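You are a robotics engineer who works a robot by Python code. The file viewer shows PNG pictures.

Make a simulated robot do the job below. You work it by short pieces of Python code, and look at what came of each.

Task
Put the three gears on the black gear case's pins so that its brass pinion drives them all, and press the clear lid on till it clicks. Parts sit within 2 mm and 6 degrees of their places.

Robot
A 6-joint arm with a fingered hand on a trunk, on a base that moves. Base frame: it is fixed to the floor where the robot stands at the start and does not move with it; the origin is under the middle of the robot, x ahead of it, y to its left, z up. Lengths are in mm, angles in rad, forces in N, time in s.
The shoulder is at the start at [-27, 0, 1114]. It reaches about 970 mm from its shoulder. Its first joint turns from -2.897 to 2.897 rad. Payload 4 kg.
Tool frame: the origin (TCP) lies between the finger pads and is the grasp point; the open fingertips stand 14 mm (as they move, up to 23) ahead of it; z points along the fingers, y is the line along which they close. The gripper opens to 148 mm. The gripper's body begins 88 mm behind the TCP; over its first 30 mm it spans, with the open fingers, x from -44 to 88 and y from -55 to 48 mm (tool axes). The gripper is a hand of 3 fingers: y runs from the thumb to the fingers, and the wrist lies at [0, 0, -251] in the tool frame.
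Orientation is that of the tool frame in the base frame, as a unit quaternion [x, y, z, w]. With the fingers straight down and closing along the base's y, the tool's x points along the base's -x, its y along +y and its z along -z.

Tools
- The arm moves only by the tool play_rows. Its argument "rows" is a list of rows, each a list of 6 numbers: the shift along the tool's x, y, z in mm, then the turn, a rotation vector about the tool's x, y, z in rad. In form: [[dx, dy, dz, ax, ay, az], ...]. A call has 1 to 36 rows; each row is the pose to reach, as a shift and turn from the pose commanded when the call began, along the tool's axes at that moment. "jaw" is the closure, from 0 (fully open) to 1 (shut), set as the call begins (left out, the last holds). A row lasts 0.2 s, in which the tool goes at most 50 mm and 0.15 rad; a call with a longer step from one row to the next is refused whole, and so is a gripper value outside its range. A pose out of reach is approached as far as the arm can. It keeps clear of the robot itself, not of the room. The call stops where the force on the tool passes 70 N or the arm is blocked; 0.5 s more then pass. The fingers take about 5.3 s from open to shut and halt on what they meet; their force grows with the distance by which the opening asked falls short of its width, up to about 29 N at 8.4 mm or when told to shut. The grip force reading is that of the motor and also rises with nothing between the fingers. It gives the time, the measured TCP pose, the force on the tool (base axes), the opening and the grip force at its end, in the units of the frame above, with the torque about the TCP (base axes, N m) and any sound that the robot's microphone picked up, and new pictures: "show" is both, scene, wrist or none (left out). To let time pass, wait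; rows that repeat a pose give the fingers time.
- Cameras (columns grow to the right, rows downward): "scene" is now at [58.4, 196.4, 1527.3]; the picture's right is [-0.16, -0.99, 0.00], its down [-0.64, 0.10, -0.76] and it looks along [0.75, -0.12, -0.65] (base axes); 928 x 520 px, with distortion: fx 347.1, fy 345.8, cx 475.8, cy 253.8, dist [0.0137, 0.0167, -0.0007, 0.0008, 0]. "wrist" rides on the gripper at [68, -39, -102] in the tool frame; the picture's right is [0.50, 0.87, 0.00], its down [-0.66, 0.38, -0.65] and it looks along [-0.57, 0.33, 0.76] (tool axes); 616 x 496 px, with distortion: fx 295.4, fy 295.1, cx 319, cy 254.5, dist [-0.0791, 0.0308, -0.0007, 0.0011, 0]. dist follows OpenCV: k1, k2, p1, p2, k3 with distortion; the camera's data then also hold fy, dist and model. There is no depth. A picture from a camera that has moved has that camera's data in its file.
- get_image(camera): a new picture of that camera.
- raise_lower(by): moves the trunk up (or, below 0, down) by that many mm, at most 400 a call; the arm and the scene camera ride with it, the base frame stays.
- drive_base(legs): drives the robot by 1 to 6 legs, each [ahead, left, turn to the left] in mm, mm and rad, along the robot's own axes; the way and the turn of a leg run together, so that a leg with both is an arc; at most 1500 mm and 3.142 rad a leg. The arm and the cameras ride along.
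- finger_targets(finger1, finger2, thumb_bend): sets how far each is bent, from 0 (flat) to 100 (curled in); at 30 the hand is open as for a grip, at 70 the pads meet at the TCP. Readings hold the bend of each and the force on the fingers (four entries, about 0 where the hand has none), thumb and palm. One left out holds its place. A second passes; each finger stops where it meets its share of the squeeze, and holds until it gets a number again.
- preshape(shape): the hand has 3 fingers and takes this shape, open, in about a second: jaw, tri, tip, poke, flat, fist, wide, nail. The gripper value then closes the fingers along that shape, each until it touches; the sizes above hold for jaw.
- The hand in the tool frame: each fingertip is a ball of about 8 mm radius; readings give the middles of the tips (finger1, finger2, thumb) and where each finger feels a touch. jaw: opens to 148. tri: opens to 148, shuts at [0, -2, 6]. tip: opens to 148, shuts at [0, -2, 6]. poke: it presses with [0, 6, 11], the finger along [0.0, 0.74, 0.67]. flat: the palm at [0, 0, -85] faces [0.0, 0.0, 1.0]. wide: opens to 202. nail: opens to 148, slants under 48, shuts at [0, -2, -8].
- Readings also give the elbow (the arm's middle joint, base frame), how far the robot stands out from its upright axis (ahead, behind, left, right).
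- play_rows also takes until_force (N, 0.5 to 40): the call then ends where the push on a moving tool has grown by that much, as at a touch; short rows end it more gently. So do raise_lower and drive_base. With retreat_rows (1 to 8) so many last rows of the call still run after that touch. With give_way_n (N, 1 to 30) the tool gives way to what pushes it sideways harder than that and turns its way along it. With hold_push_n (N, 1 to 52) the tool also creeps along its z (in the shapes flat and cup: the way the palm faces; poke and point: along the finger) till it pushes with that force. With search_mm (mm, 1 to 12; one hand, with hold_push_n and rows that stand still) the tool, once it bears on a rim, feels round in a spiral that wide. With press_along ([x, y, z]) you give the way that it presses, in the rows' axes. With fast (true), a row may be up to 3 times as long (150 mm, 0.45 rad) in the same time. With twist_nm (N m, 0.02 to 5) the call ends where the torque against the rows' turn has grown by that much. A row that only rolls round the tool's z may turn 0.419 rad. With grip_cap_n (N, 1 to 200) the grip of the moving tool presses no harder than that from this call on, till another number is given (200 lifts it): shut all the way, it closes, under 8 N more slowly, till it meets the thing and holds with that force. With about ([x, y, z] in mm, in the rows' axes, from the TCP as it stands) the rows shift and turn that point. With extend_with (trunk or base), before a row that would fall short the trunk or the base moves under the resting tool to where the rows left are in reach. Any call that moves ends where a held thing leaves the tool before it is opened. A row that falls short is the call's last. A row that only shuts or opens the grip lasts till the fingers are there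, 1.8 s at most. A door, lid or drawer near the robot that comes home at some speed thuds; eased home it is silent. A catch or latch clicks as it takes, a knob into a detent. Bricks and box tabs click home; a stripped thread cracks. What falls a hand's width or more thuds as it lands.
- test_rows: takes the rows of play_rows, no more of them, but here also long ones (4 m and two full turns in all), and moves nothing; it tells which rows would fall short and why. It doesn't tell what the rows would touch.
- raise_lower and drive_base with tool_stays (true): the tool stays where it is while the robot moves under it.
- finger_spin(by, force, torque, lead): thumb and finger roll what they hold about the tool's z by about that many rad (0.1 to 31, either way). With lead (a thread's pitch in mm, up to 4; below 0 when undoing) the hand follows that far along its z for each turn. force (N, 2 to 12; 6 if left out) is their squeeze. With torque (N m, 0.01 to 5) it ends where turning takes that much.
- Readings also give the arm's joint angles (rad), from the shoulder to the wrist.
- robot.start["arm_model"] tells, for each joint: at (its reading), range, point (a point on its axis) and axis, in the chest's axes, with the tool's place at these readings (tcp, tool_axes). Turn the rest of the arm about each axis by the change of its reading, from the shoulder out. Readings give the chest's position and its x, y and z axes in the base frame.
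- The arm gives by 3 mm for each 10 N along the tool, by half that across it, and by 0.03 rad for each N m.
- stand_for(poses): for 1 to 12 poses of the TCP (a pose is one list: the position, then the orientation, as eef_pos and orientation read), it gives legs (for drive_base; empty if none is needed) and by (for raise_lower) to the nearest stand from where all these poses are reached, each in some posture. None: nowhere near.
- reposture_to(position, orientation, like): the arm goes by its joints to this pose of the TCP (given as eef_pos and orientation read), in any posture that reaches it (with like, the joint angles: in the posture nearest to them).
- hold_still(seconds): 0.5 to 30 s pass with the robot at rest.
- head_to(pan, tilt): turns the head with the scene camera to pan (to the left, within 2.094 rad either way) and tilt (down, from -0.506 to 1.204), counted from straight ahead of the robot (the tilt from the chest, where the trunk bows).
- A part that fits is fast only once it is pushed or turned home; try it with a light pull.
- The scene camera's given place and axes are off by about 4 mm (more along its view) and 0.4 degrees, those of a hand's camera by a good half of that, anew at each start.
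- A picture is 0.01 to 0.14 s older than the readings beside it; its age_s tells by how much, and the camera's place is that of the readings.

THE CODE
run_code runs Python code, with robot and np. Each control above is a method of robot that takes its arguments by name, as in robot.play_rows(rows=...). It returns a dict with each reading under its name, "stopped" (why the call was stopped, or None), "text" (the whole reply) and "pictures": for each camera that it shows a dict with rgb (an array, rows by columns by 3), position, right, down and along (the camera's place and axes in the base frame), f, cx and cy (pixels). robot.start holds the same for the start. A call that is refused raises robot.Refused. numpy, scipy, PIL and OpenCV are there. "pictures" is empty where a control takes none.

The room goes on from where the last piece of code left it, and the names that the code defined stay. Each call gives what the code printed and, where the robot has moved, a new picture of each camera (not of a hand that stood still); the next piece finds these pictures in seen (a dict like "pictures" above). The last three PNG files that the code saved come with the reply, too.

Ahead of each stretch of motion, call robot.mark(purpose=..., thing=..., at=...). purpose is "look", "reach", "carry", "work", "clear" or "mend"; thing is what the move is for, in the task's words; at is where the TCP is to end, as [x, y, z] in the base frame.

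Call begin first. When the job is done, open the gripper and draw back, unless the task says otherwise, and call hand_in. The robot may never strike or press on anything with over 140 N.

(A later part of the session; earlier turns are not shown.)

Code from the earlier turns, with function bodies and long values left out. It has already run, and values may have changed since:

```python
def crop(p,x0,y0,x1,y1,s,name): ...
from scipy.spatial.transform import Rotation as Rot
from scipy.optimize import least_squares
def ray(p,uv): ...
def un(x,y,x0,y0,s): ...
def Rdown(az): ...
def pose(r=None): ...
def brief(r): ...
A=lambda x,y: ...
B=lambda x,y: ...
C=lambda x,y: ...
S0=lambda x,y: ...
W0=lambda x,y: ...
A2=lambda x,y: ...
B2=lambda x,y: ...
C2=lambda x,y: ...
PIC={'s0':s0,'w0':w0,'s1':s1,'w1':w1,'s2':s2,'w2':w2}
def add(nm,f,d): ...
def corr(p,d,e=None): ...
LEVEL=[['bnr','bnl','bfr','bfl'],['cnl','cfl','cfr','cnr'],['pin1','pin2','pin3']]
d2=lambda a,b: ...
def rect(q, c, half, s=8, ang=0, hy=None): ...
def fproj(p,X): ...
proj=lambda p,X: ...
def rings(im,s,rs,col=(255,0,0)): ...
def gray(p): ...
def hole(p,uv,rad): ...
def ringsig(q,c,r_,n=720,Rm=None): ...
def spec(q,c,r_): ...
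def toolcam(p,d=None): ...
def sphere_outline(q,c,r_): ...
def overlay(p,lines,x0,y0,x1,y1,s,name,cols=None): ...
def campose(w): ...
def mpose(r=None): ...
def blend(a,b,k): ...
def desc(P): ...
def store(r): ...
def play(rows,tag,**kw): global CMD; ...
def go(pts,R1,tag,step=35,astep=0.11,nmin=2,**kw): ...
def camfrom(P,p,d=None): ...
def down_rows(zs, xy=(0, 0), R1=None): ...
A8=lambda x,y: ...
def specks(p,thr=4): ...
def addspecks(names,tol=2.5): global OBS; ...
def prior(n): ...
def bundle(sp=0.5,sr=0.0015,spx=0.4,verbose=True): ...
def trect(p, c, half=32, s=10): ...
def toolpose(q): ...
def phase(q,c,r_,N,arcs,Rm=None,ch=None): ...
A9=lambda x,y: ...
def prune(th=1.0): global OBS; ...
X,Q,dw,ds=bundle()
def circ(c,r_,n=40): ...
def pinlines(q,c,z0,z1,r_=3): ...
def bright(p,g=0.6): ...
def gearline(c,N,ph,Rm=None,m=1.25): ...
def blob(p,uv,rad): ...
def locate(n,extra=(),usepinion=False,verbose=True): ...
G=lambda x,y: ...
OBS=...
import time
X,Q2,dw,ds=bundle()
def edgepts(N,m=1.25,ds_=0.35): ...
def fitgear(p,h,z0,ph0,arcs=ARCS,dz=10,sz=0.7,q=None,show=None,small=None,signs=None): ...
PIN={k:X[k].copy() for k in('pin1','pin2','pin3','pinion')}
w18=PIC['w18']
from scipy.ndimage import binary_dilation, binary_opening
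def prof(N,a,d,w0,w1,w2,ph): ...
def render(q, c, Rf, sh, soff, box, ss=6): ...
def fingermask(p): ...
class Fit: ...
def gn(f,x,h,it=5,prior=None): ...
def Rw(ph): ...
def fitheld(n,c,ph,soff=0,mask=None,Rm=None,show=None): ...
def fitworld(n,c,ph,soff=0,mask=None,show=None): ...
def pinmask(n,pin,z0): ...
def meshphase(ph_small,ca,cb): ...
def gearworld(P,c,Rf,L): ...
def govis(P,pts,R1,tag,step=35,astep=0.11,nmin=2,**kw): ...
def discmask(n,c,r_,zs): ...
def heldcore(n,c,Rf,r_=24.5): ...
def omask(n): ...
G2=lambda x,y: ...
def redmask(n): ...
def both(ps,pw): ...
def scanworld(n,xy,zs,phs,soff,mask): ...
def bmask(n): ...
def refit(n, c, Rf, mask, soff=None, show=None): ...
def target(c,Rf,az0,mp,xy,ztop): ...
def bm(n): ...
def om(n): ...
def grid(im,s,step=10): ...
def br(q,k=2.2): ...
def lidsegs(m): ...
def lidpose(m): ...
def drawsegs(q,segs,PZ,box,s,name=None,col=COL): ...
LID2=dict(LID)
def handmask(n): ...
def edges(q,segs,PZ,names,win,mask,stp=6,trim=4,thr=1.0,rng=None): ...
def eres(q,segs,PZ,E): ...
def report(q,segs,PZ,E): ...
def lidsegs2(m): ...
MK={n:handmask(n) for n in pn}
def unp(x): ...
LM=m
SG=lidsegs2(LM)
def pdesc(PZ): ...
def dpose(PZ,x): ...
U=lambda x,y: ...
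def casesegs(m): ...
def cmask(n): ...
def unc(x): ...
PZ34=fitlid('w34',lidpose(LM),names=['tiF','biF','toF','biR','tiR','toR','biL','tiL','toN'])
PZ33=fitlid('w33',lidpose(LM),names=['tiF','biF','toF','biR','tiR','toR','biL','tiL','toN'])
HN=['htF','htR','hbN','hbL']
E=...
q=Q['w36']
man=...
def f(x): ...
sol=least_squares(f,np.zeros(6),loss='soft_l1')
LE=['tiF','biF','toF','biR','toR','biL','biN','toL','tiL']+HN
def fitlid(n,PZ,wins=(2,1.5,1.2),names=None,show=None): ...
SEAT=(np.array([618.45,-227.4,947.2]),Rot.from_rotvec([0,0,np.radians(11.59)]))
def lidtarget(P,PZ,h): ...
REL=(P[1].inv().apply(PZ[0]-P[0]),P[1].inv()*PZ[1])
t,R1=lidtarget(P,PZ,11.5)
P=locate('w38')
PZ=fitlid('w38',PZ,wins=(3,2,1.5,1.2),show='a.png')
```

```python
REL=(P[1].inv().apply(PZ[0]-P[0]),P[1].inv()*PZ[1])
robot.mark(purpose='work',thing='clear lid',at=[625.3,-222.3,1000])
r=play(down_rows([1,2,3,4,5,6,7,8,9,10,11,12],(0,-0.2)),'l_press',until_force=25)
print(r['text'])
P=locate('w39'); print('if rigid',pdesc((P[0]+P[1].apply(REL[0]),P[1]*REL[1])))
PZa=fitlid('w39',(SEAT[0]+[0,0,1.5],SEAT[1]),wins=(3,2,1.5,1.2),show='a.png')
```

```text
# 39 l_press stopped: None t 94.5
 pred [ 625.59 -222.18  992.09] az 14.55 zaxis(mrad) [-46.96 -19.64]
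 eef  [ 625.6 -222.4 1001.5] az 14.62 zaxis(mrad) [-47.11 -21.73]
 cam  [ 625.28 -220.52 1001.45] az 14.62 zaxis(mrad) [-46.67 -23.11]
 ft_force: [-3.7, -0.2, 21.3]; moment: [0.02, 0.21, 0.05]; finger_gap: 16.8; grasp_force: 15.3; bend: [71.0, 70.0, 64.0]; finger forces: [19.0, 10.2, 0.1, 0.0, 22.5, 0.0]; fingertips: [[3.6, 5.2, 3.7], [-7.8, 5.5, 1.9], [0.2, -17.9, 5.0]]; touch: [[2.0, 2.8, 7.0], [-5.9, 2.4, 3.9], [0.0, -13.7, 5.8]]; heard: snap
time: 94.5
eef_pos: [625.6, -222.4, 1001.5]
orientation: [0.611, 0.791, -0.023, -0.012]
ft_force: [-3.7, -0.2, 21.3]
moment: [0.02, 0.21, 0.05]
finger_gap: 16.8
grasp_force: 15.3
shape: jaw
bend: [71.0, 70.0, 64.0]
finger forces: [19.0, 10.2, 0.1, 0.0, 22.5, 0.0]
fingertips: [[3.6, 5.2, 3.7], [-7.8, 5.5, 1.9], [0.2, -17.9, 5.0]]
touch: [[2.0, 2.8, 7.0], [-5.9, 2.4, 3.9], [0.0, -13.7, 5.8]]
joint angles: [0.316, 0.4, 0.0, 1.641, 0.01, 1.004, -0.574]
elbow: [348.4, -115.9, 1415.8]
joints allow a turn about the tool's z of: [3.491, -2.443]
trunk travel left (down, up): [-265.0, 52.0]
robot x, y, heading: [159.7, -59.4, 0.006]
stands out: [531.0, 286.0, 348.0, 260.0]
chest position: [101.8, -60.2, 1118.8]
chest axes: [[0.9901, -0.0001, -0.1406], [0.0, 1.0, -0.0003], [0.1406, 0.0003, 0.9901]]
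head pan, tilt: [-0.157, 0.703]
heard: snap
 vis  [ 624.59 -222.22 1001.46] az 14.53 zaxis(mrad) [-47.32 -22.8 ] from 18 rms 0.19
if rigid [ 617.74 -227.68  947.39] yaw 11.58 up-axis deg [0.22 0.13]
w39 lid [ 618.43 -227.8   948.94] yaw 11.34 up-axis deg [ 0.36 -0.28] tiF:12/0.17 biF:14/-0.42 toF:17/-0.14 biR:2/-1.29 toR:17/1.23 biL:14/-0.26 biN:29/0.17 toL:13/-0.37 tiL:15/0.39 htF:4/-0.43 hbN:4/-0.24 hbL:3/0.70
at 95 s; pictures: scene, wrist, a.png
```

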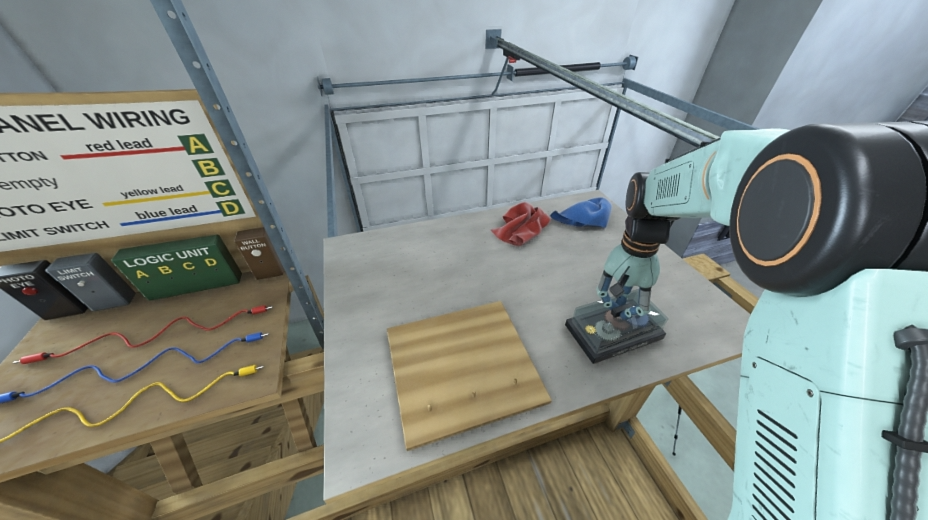

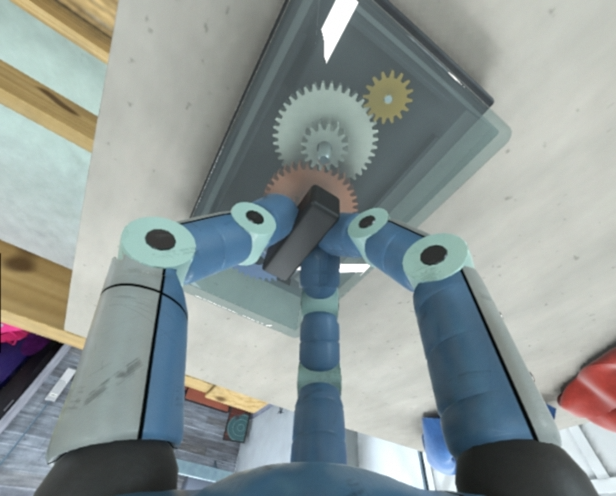

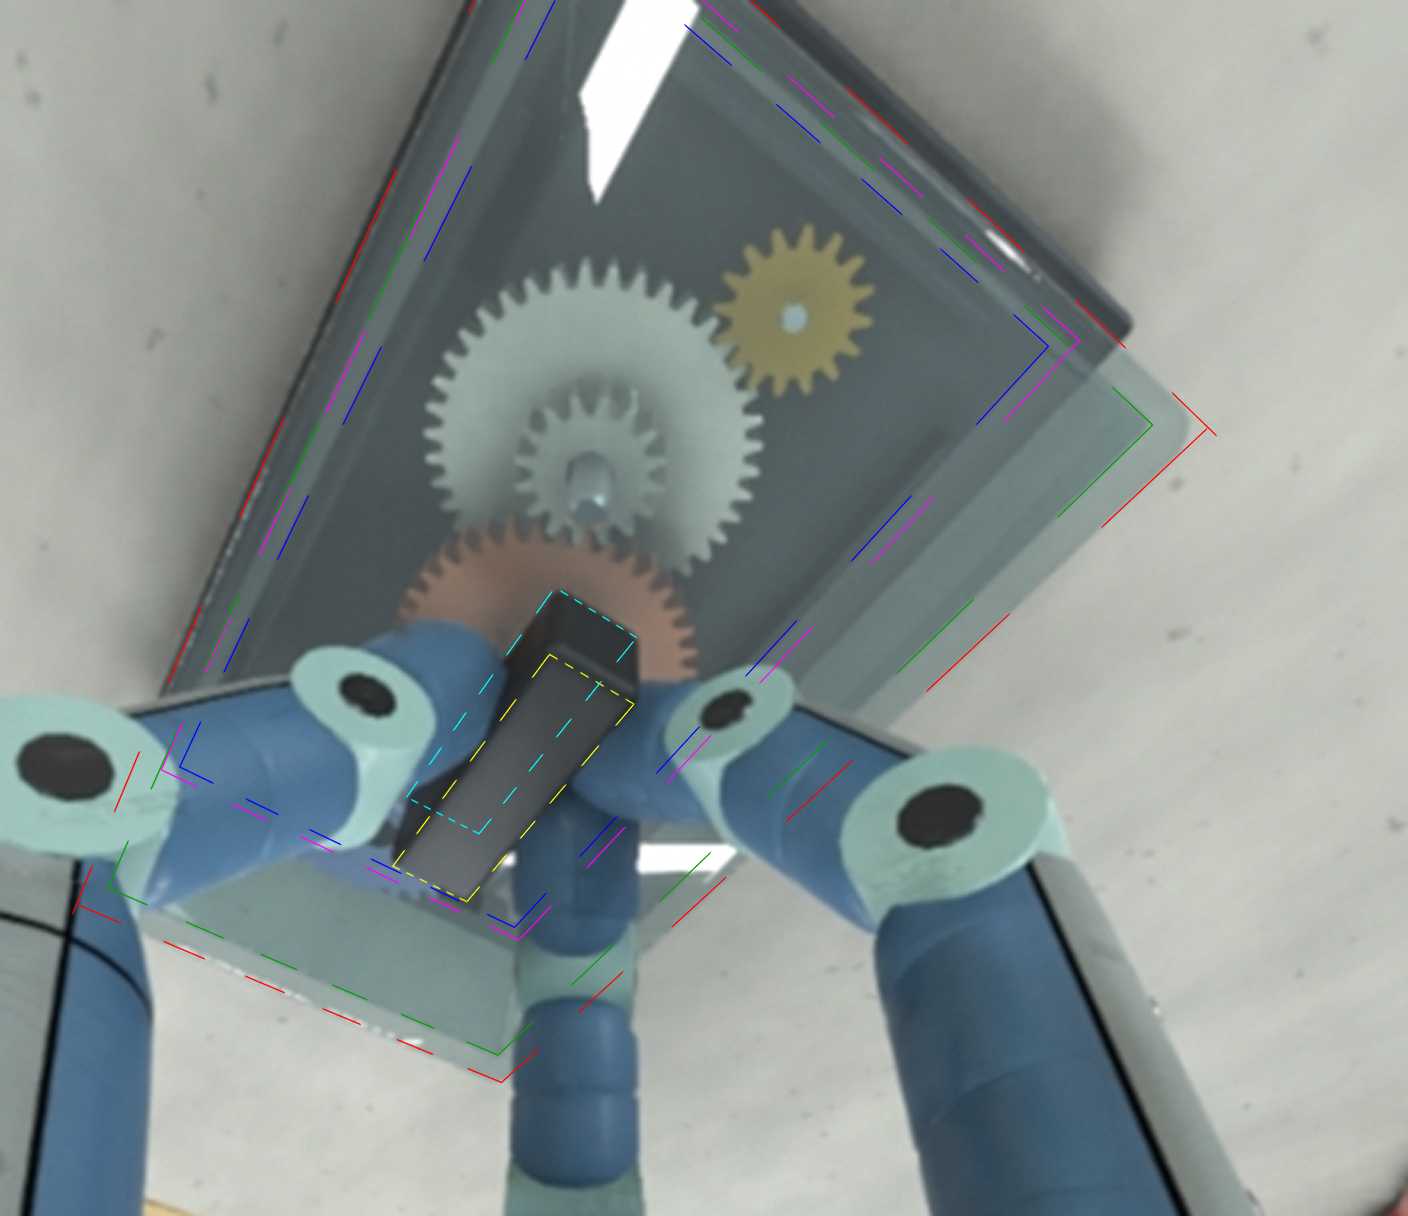

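```python
robot.mark(purpose='work',thing='clear lid',at=[625,-222.2,1004])
r=play(down_rows([-2.5,-6,-9,-11,-12.2,-13,-13,-13]),'l_pull')
P=locate('w40'); PZb=fitlid('w40',PZa,wins=(3,2,1.5,1.2),show='a.png')
```

```text
# 40 l_pull stopped: None t 96.2
 pred [ 625.55 -221.97 1007.91] az 14.57 zaxis(mrad) [-46.94 -20.47]
 eef  [ 624.2 -222.8 1003.4] az 14.46 zaxis(mrad) [-51.88 -17.99]
 cam  [ 624.59 -220.34 1004.26] az 14.47 zaxis(mrad) [-49.79 -18.83]
 ft_force: [-2.2, -2.1, -5.9]; mean force: [-1.84, -2.74, -6.27]; moment: [0.01, 0.04, 0.06]; finger_gap: 15.3; grasp_force: 14.9; bend: [71.0, 70.0, 64.0]; finger forces: [11.4, 8.3, 0.1, 0.0, 15.1, 0.0]; fingertips: [[3.9, 6.6, 6.1], [-8.3, 6.4, 2.8], [0.3, -18.4, 5.9]]; touch: [[1.8, 2.4, 5.5], [-5.9, 2.5, 4.4], [-0.5, -13.3, 6.0]]
 vis  [ 624.35 -222.38 1003.41] az 14.46 zaxis(mrad) [-52.38 -20.16] from 19 rms 0.21
w40 lid [ 618.39 -227.87  949.33] yaw 11.35 up-axis deg [ 0.26 -0.02] tiF:12/0.20 biF:14/-0.35 toF:16/-0.00 biR:2/-0.47 toR:9/0.00 biL:14/0.01 biN:30/0.06 toL:12/-0.71 tiL:15/0.20 htF:3/-0.30 hbN:4/-0.24 hbL:3/0.78
at 96 s; pictures: scene, wrist, a.png
```

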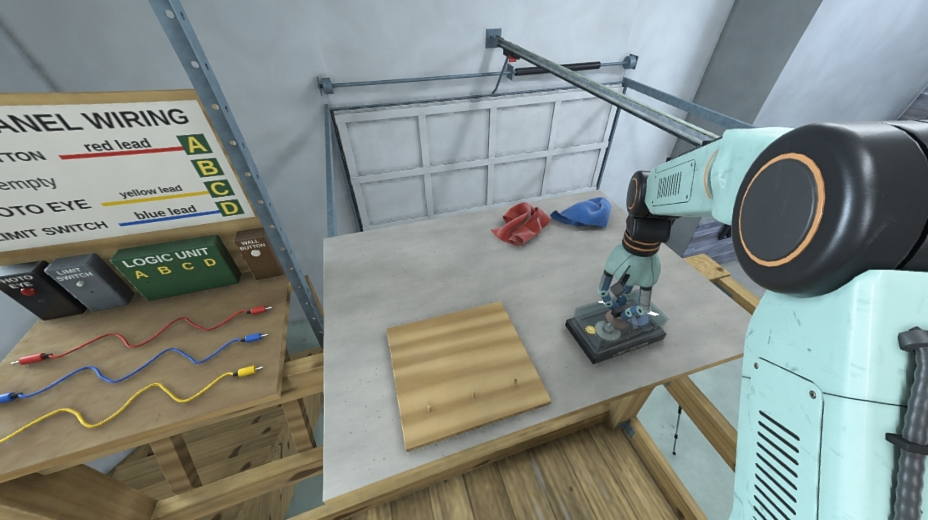

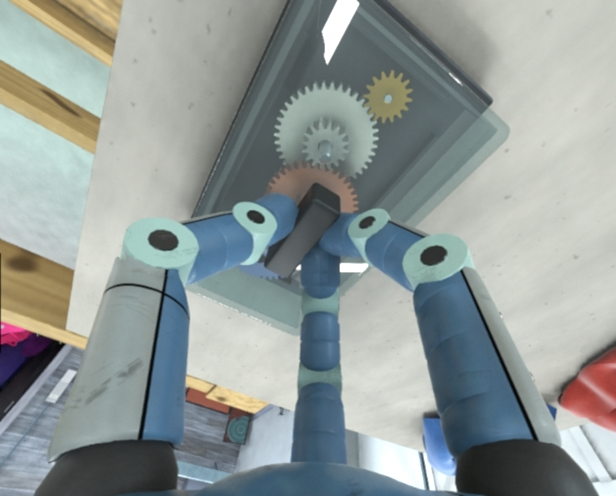

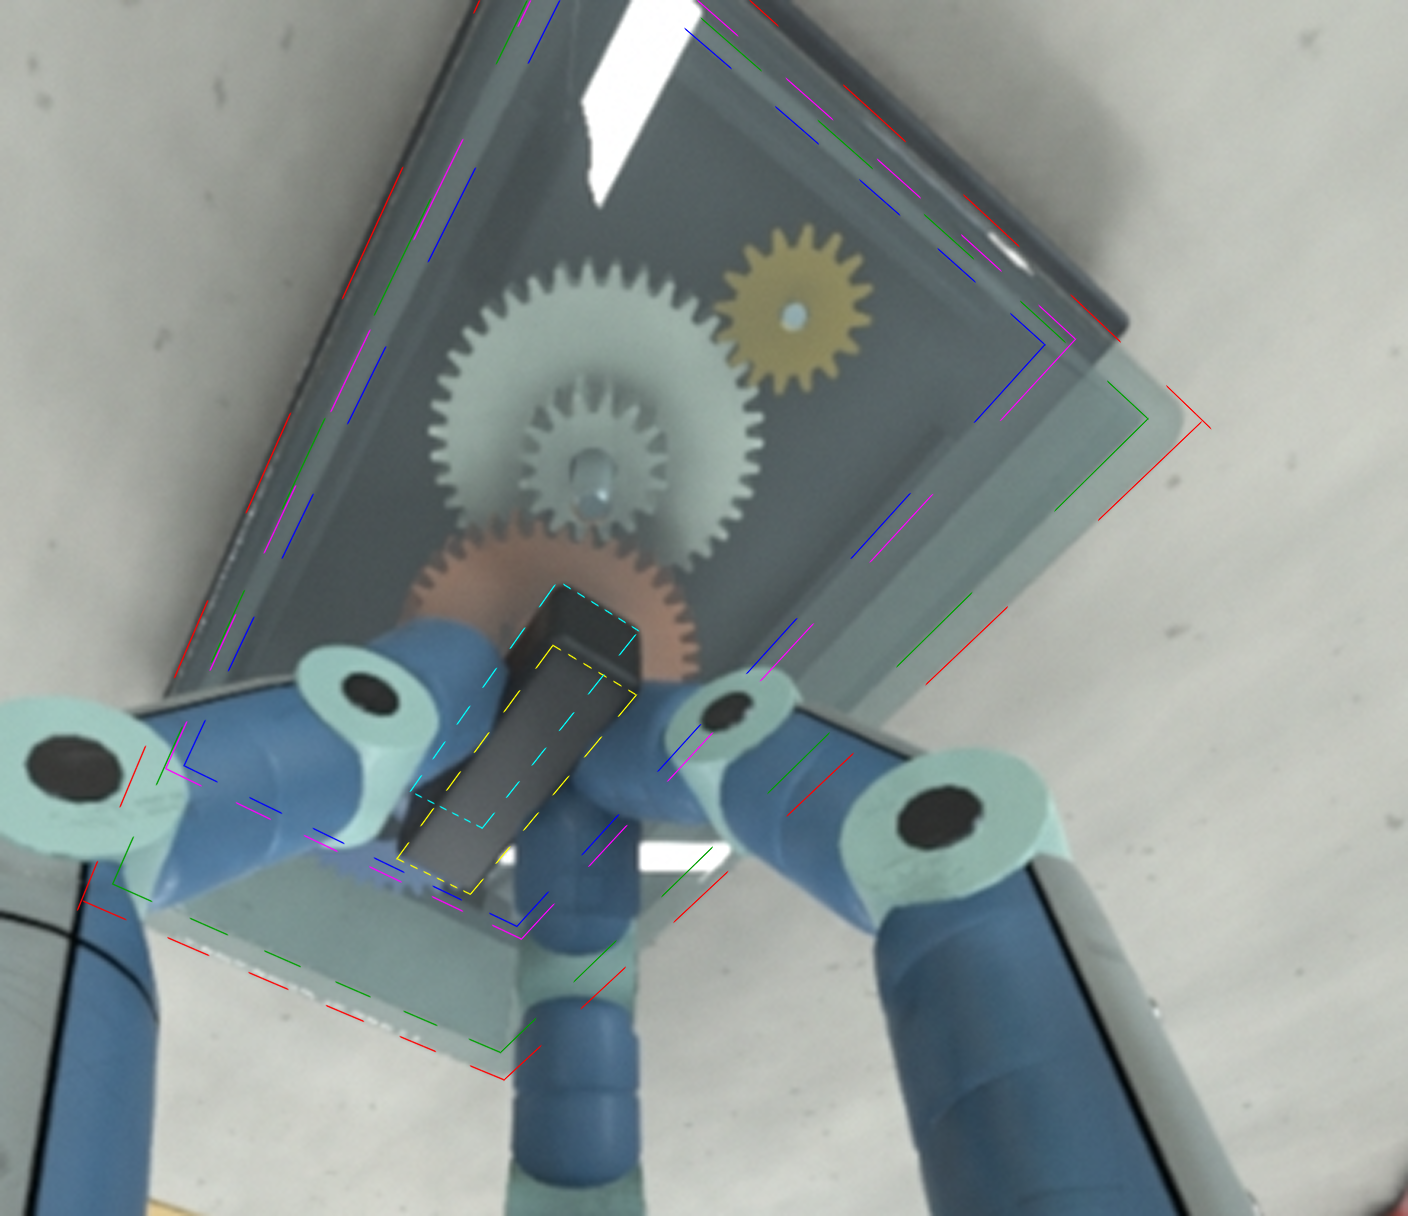

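```python
Xs,Qs,dws,OBSs,LEVs=dict(X),dict(Q),dw.copy(),list(OBS),[list(g) for g in LEVEL]
t0=time.time()
OBS+=[('bfl','w33',un(1202,267,60,0,2.6)),('bfl','w34',tuple(U(1316,380))),('pinion','w40',tuple(U(794,316))),('pinion','w36',tuple(U(734,228))),('pinion','w38',tuple(U(787,309)))]
addspecks(['w2','w3','w4','w5','w6','w8','w9','w13','w15','w18','w25','w26','w33','w34','w36','w38','w40'],1.8)
X,Q2,dw,ds=bundle(verbose=False); Q.update(Q2); prune(); X,Q2,dw,ds=bundle(verbose=False); Q.update(Q2); print(time.time()-t0)
print('table',X['cfl_b'][2],'board',X['bfl'][2],'plate',X['cnl'][2],'pinion',X['pinion'])
Zs={}
for n,Z in(('w33',PZ33),('w34',PZ34),('w38',(SEAT[0]+[0,0,3],SEAT[1])),('w40',PZb)):
    Zs[n]=fitlid(n,Z,wins=(2.5,1.5,1.2),names=['tiF','biF','toF','toR','tiR','biR','tiL','htF','htR','hbN','hbL'])
    # level, 4-parameter fit on the same edges
    q=Q[n]; Z=(Zs[n][0],Rot.from_rotvec([0,0,Zs[n][1].as_rotvec()[2]]))
    E=edges(q,SG,Zs[n],['tiF','toF','toR','tiR','tiL'],1.2,handmask(n),stp=4,thr=.7)+edges(q,SG,Zs[n],HN,1.2,handmask(n),stp=1.5,trim=2,thr=6)
    sol=least_squares(lambda x:eres(q,SG,dpose(Z,np.r_[x[:3],0,0,x[3]]),E)/.25,np.zeros(4),loss='soft_l1'); print('   level fit',pdesc(dpose(Z,np.r_[sol.x[:3],0,0,sol.x[3]])),desc(toolpose(q)))
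fitworld('w26',[502.7,170.1,975],2.8,None,mask=bmask('w26')); fitworld('w18',[606.8,-202,964.5],11.6,mask=fingermask(w18)|pinmask('w18',PIN['pin1'],963)|binary_dilation(w18['rgb'][...,0].astype(int)-w18['rgb'][...,2]>60,iterations=2));
```

```text
145 specks {'w2': 43, 'w3': 43, 'w4': 45, 'w5': 32, 'w6': 30, 'w8': 27, 'w9': 47, 'w13': 46, 'w15': 15, 'w18': 37, 'w25': 27, 'w26': 23, 'w33': 22, 'w34': 17, 'w36': 35, 'w38': 38, 'w40': 33}
cost 167.9 dof 985 dw [ 0.85 -0.29  1.48] [ 1.67 -1.94  1.51] +- [0.34 1.24 1.46] ds [ -1.53  -1.85 -11.64] [-0.36  5.49 -4.64]
pruned 5
cost 142.3 dof 951 dw [ 0.84 -0.29  1.46] [ 1.7  -1.9   1.49] +- [0.34 1.24 1.45] ds [ -1.5   -1.83 -11.66] [-0.33  5.46 -4.65]
19.859944343566895
table 927.8959995999185 board 939.37188788936 plate 946.5855263653818 pinion [ 613.04 -167.59  956.43]
w33 lid [611.76 149.05 940.3 ] yaw 6.13 up-axis deg [ 0.2  -0.08] tiF:19/0.16 biF:35/-0.15 toF:22/0.25 toR:16/-0.15 tiR:16/-0.10 biR:14/0.28 tiL:14/0.03 htF:23/-0.18 htR:3/-0.13 hbN:23/0.07 hbL:3/0.11
   level fit [611.89 148.99 940.22] yaw 6.12 up-axis deg [0. 0.] [ 613.47  148.1  1030.23] az 6.15 zaxis(mrad) [-6.98 -0.74]
w34 lid [611.71 148.9  940.35] yaw 6.05 up-axis deg [0.09 0.04] tiF:13/0.10 biF:19/-0.05 toF:20/0.00 toR:17/-0.14 tiR:17/0.02 biR:6/0.14 tiL:13/0.04 htF:21/-0.04 htR:2/0.10 hbN:23/0.01 hbL:3/0.01
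   level fit [611.77 148.91 940.36] yaw 6.08 up-axis deg [0. 0.] [615.76 149.88 994.94] az 6.14 zaxis(mrad) [ 1.66 -1.05]
w38 lid [ 619.24 -227.46  949.38] yaw 11.44 up-axis deg [-0.02  0.09] tiF:13/0.19 biF:14/-0.02 toF:17/-0.10 toR:11/-0.12 tiR:15/0.01 biR:3/0.20 tiL:15/-0.00 htF:3/-0.30 hbN:4/0.01 hbL:3/0.06
   level fit [ 619.16 -227.43  949.52] yaw 11.49 up-axis deg [0. 0.] [ 625.51 -221.73 1004.25] az 14.43 zaxis(mrad) [-47.31 -19.9 ]
w40 lid [ 619.36 -227.87  948.29] yaw 11.36 up-axis deg [-0.03  0.11] tiF:12/0.14 biF:14/-0.05 toF:16/-0.07 toR:7/-0.29 tiR:15/0.07 biR:2/-0.39 tiL:15/-0.02 htF:3/-0.27 hbN:4/-0.01 hbL:3/0.01
   level fit [ 619.26 -227.82  948.4 ] yaw 11.41 up-axis deg [0. 0.] [ 624.63 -221.96 1003.2 ] az 14.49 zaxis(mrad) [-51.91 -19.74]
w26 top [503.38 169.66 974.49] axis deg [-0.02  0.04] phase 2.84 sd [0.01 0.01 0.01] [0.02 0.02 0.01] rms 0.088
w18 top [ 607.16 -202.01  964.52] axis deg [-0.16 -0.06] phase 11.64 sd [0.01 0.01 0.02] [0.03 0.04 0.01] rms 0.067
at 96 s; pictures: none, as the robot has not moved
```

```python
robot.mark(purpose='clear',thing='clear lid',at=[620,-215,1130])
r=play(down_rows([2.5,2.5]),'l_open',jaw=0.74)
CMD=mpose()
if r['finger_gap']>28:
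    p0=CMD[0]
    r=go([(p0[0],p0[1],1060),(620,-215,1130)],Rdown(14.5),'retreat',step=22,jaw=0.4)
    P=locate('w42'); Zf=fitlid('w42',Zs['w40'],wins=(2,1.5,1.2),names=['tiF','biF','toF','toR','tiR','biR','htF','htR','hbN','hbL'])
    q=Q['w42']; crop(PIC['w42'],200,0,440,240,5.5,'a.png'); crop(PIC['s42'],555,270,685,370,10,'c.png')
    overlay(q,[proj(q,circ([607.2,-202,954.5],26.3,80)),proj(q,circ([626,-232.3,963.8],26.3,80)),proj(q,circ([620.9,-266.7,972.6],26.3,80)),proj(q,circ([620.9,-266.7,982.6],8))],220,20,420,220,6.5,'b.png')
```

```text
# 41 l_open stopped: None t 97.1
 pred [ 625.2  -221.85 1004.18] az 14.54 zaxis(mrad) [-48.11 -19.85]
 eef  [ 625.9 -221.1 1002.7] az 14.46 zaxis(mrad) [-47.5  -18.86]
 cam  [ 624.73 -219.93 1002.68] az 14.47 zaxis(mrad) [-48.44 -19.73]
 ft_force: [-0.5, 0.1, -0.3]; moment: [0.0, -0.03, -0.04]; finger_gap: 39.6; grasp_force: 0.0; bend: [62.0, 63.0, 58.0]; finger forces: [0.1, 0.0, 0.0, 0.0, 0.0, 0.1]; fingertips: [[20.2, 13.9, 4.9], [-17.7, 11.0, 4.3], [0.3, -30.4, 5.7]]
# 42 retreat stopped: None t 99.4
 pred [ 620. -215. 1130.] az 14.50 zaxis(mrad) [ 0. -0.]
 eef  [ 621.9 -217.6 1130.3] az 14.95 zaxis(mrad) [-0.85 -4.39]
 cam  [ 619.81 -215.02 1130.75] az 14.95 zaxis(mrad) [-2.44 -1.6 ]
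 ft_force: [0.4, 0.2, 0.1]; moment: [-0.01, -0.02, -0.05]; finger_gap: 88.7; grasp_force: 0.1; bend: [46.0, 46.0, 46.0]; finger forces: [0.0, 0.0, 0.1, 0.0, 0.1, 0.1]; fingertips: [[46.8, 26.7, 6.0], [-44.6, 25.8, 6.4], [-0.1, -52.2, 5.9]]
 vis  [ 620.13 -215.96 1129.89] az 15.00 zaxis(mrad) [-1.82 -2.63] from 38 rms 0.22
w42 lid [ 619.57 -227.87  946.94] yaw 11.33 up-axis deg [0.09 0.03] tiF:24/-0.18 biF:33/-0.03 toF:37/0.18 toR:20/-0.00 tiR:18/-0.11 biR:5/0.26 htF:15/-0.32 hbN:13/0.26 hbL:3/0.02
at 99 s; pictures: scene, wrist, a.png, c.png, b.png
```

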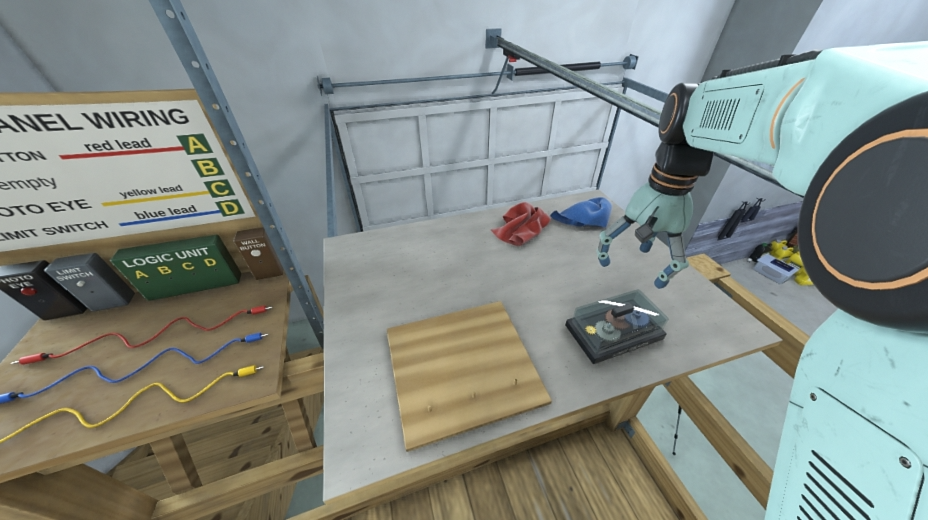

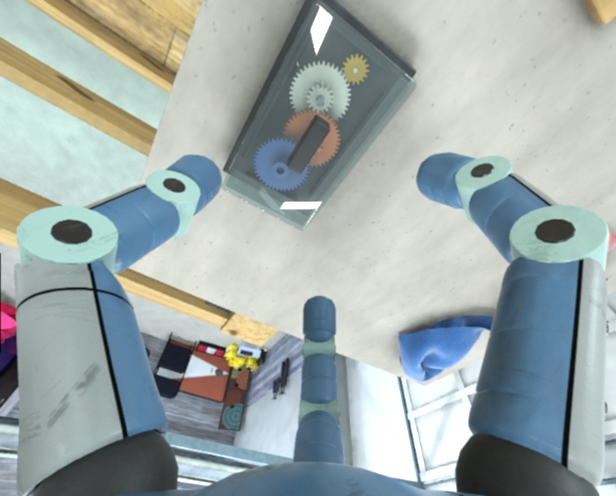

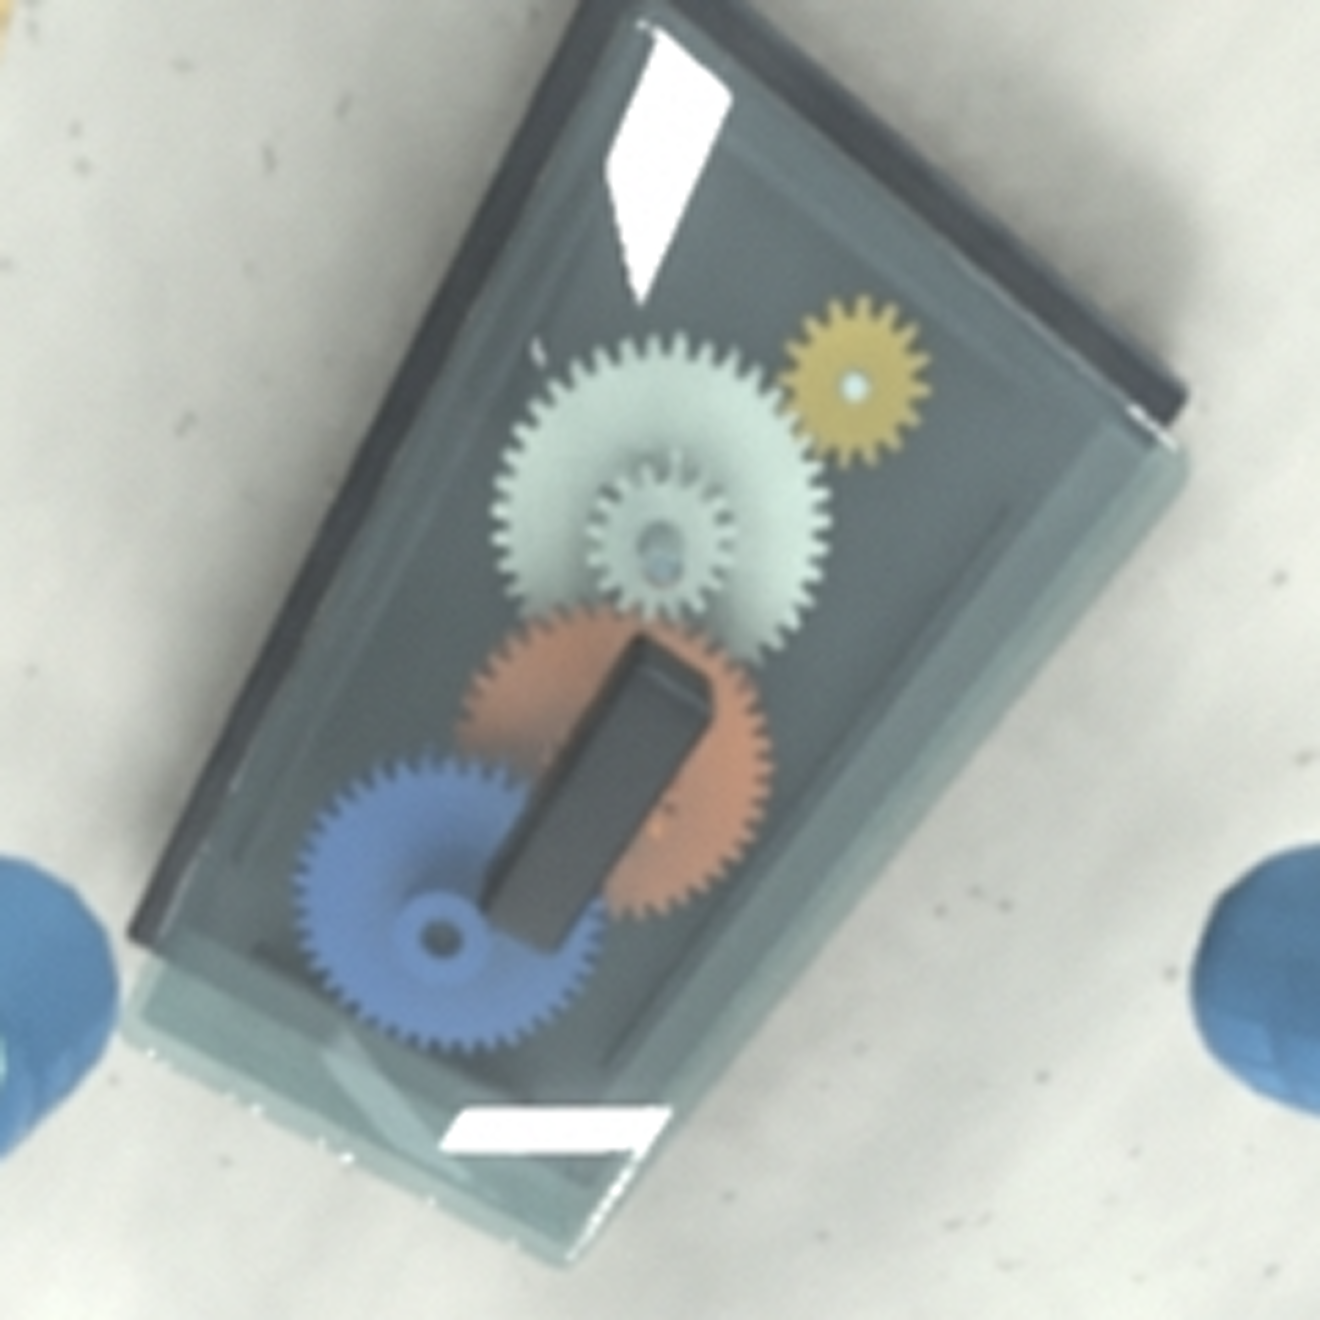

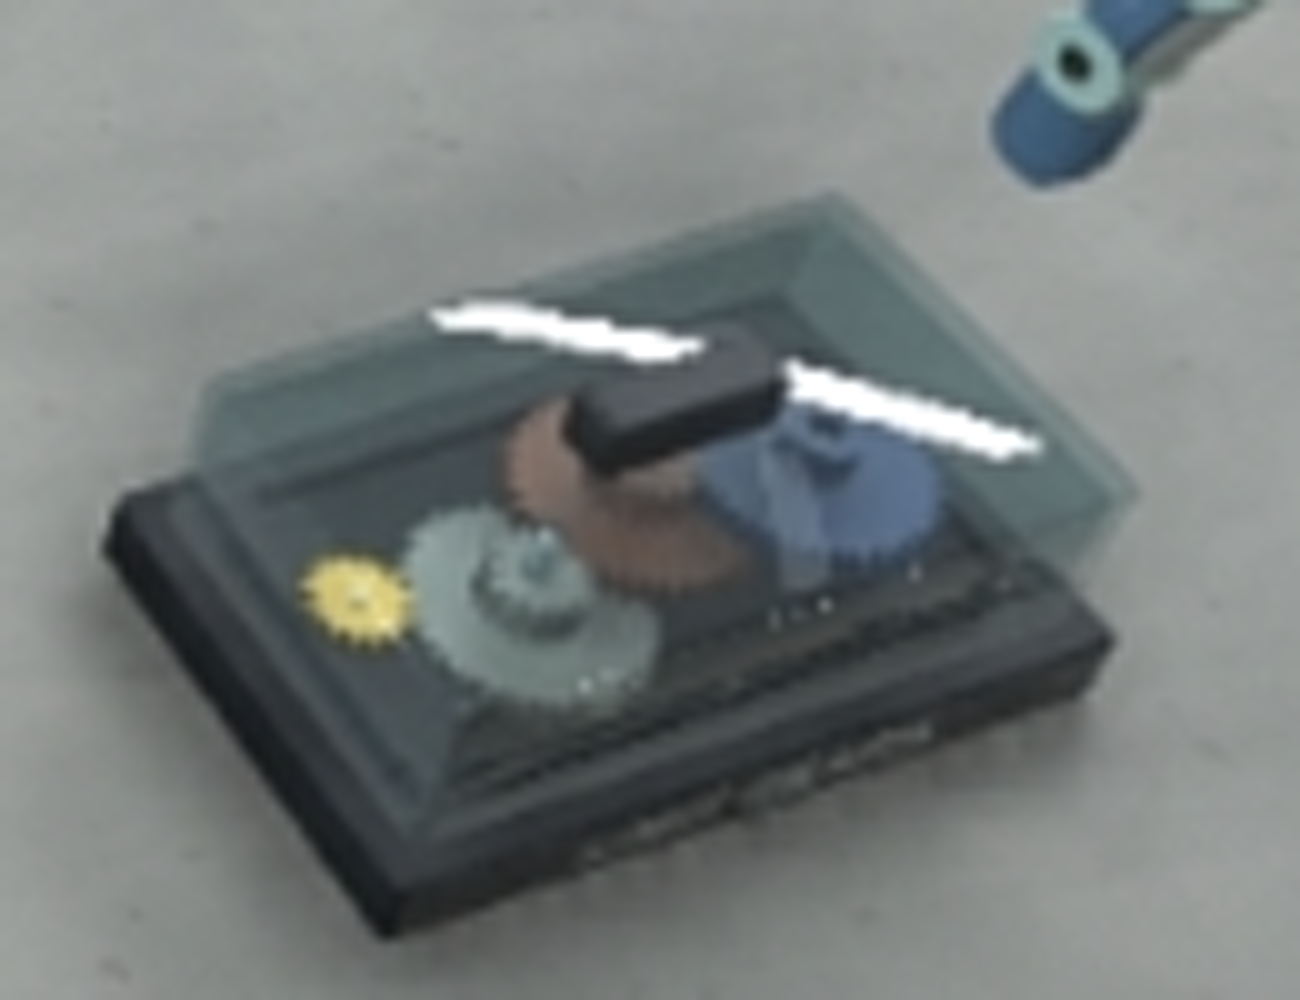

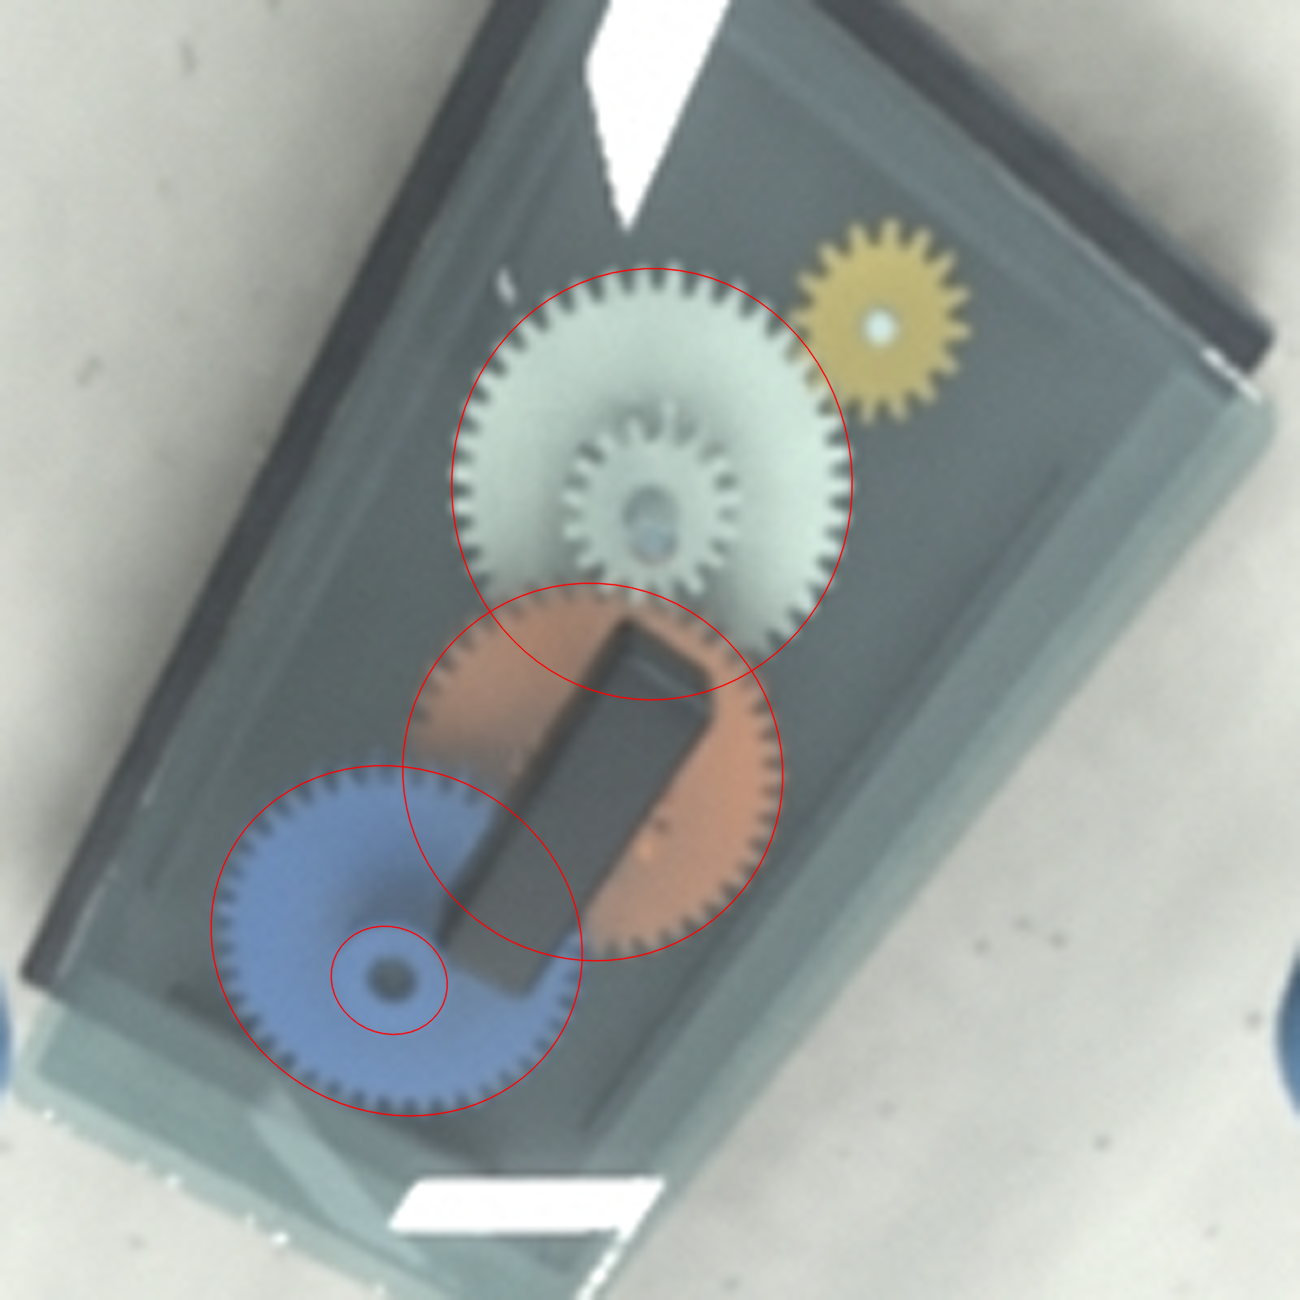

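Request:
hand_in()

```text
Handed in.
```

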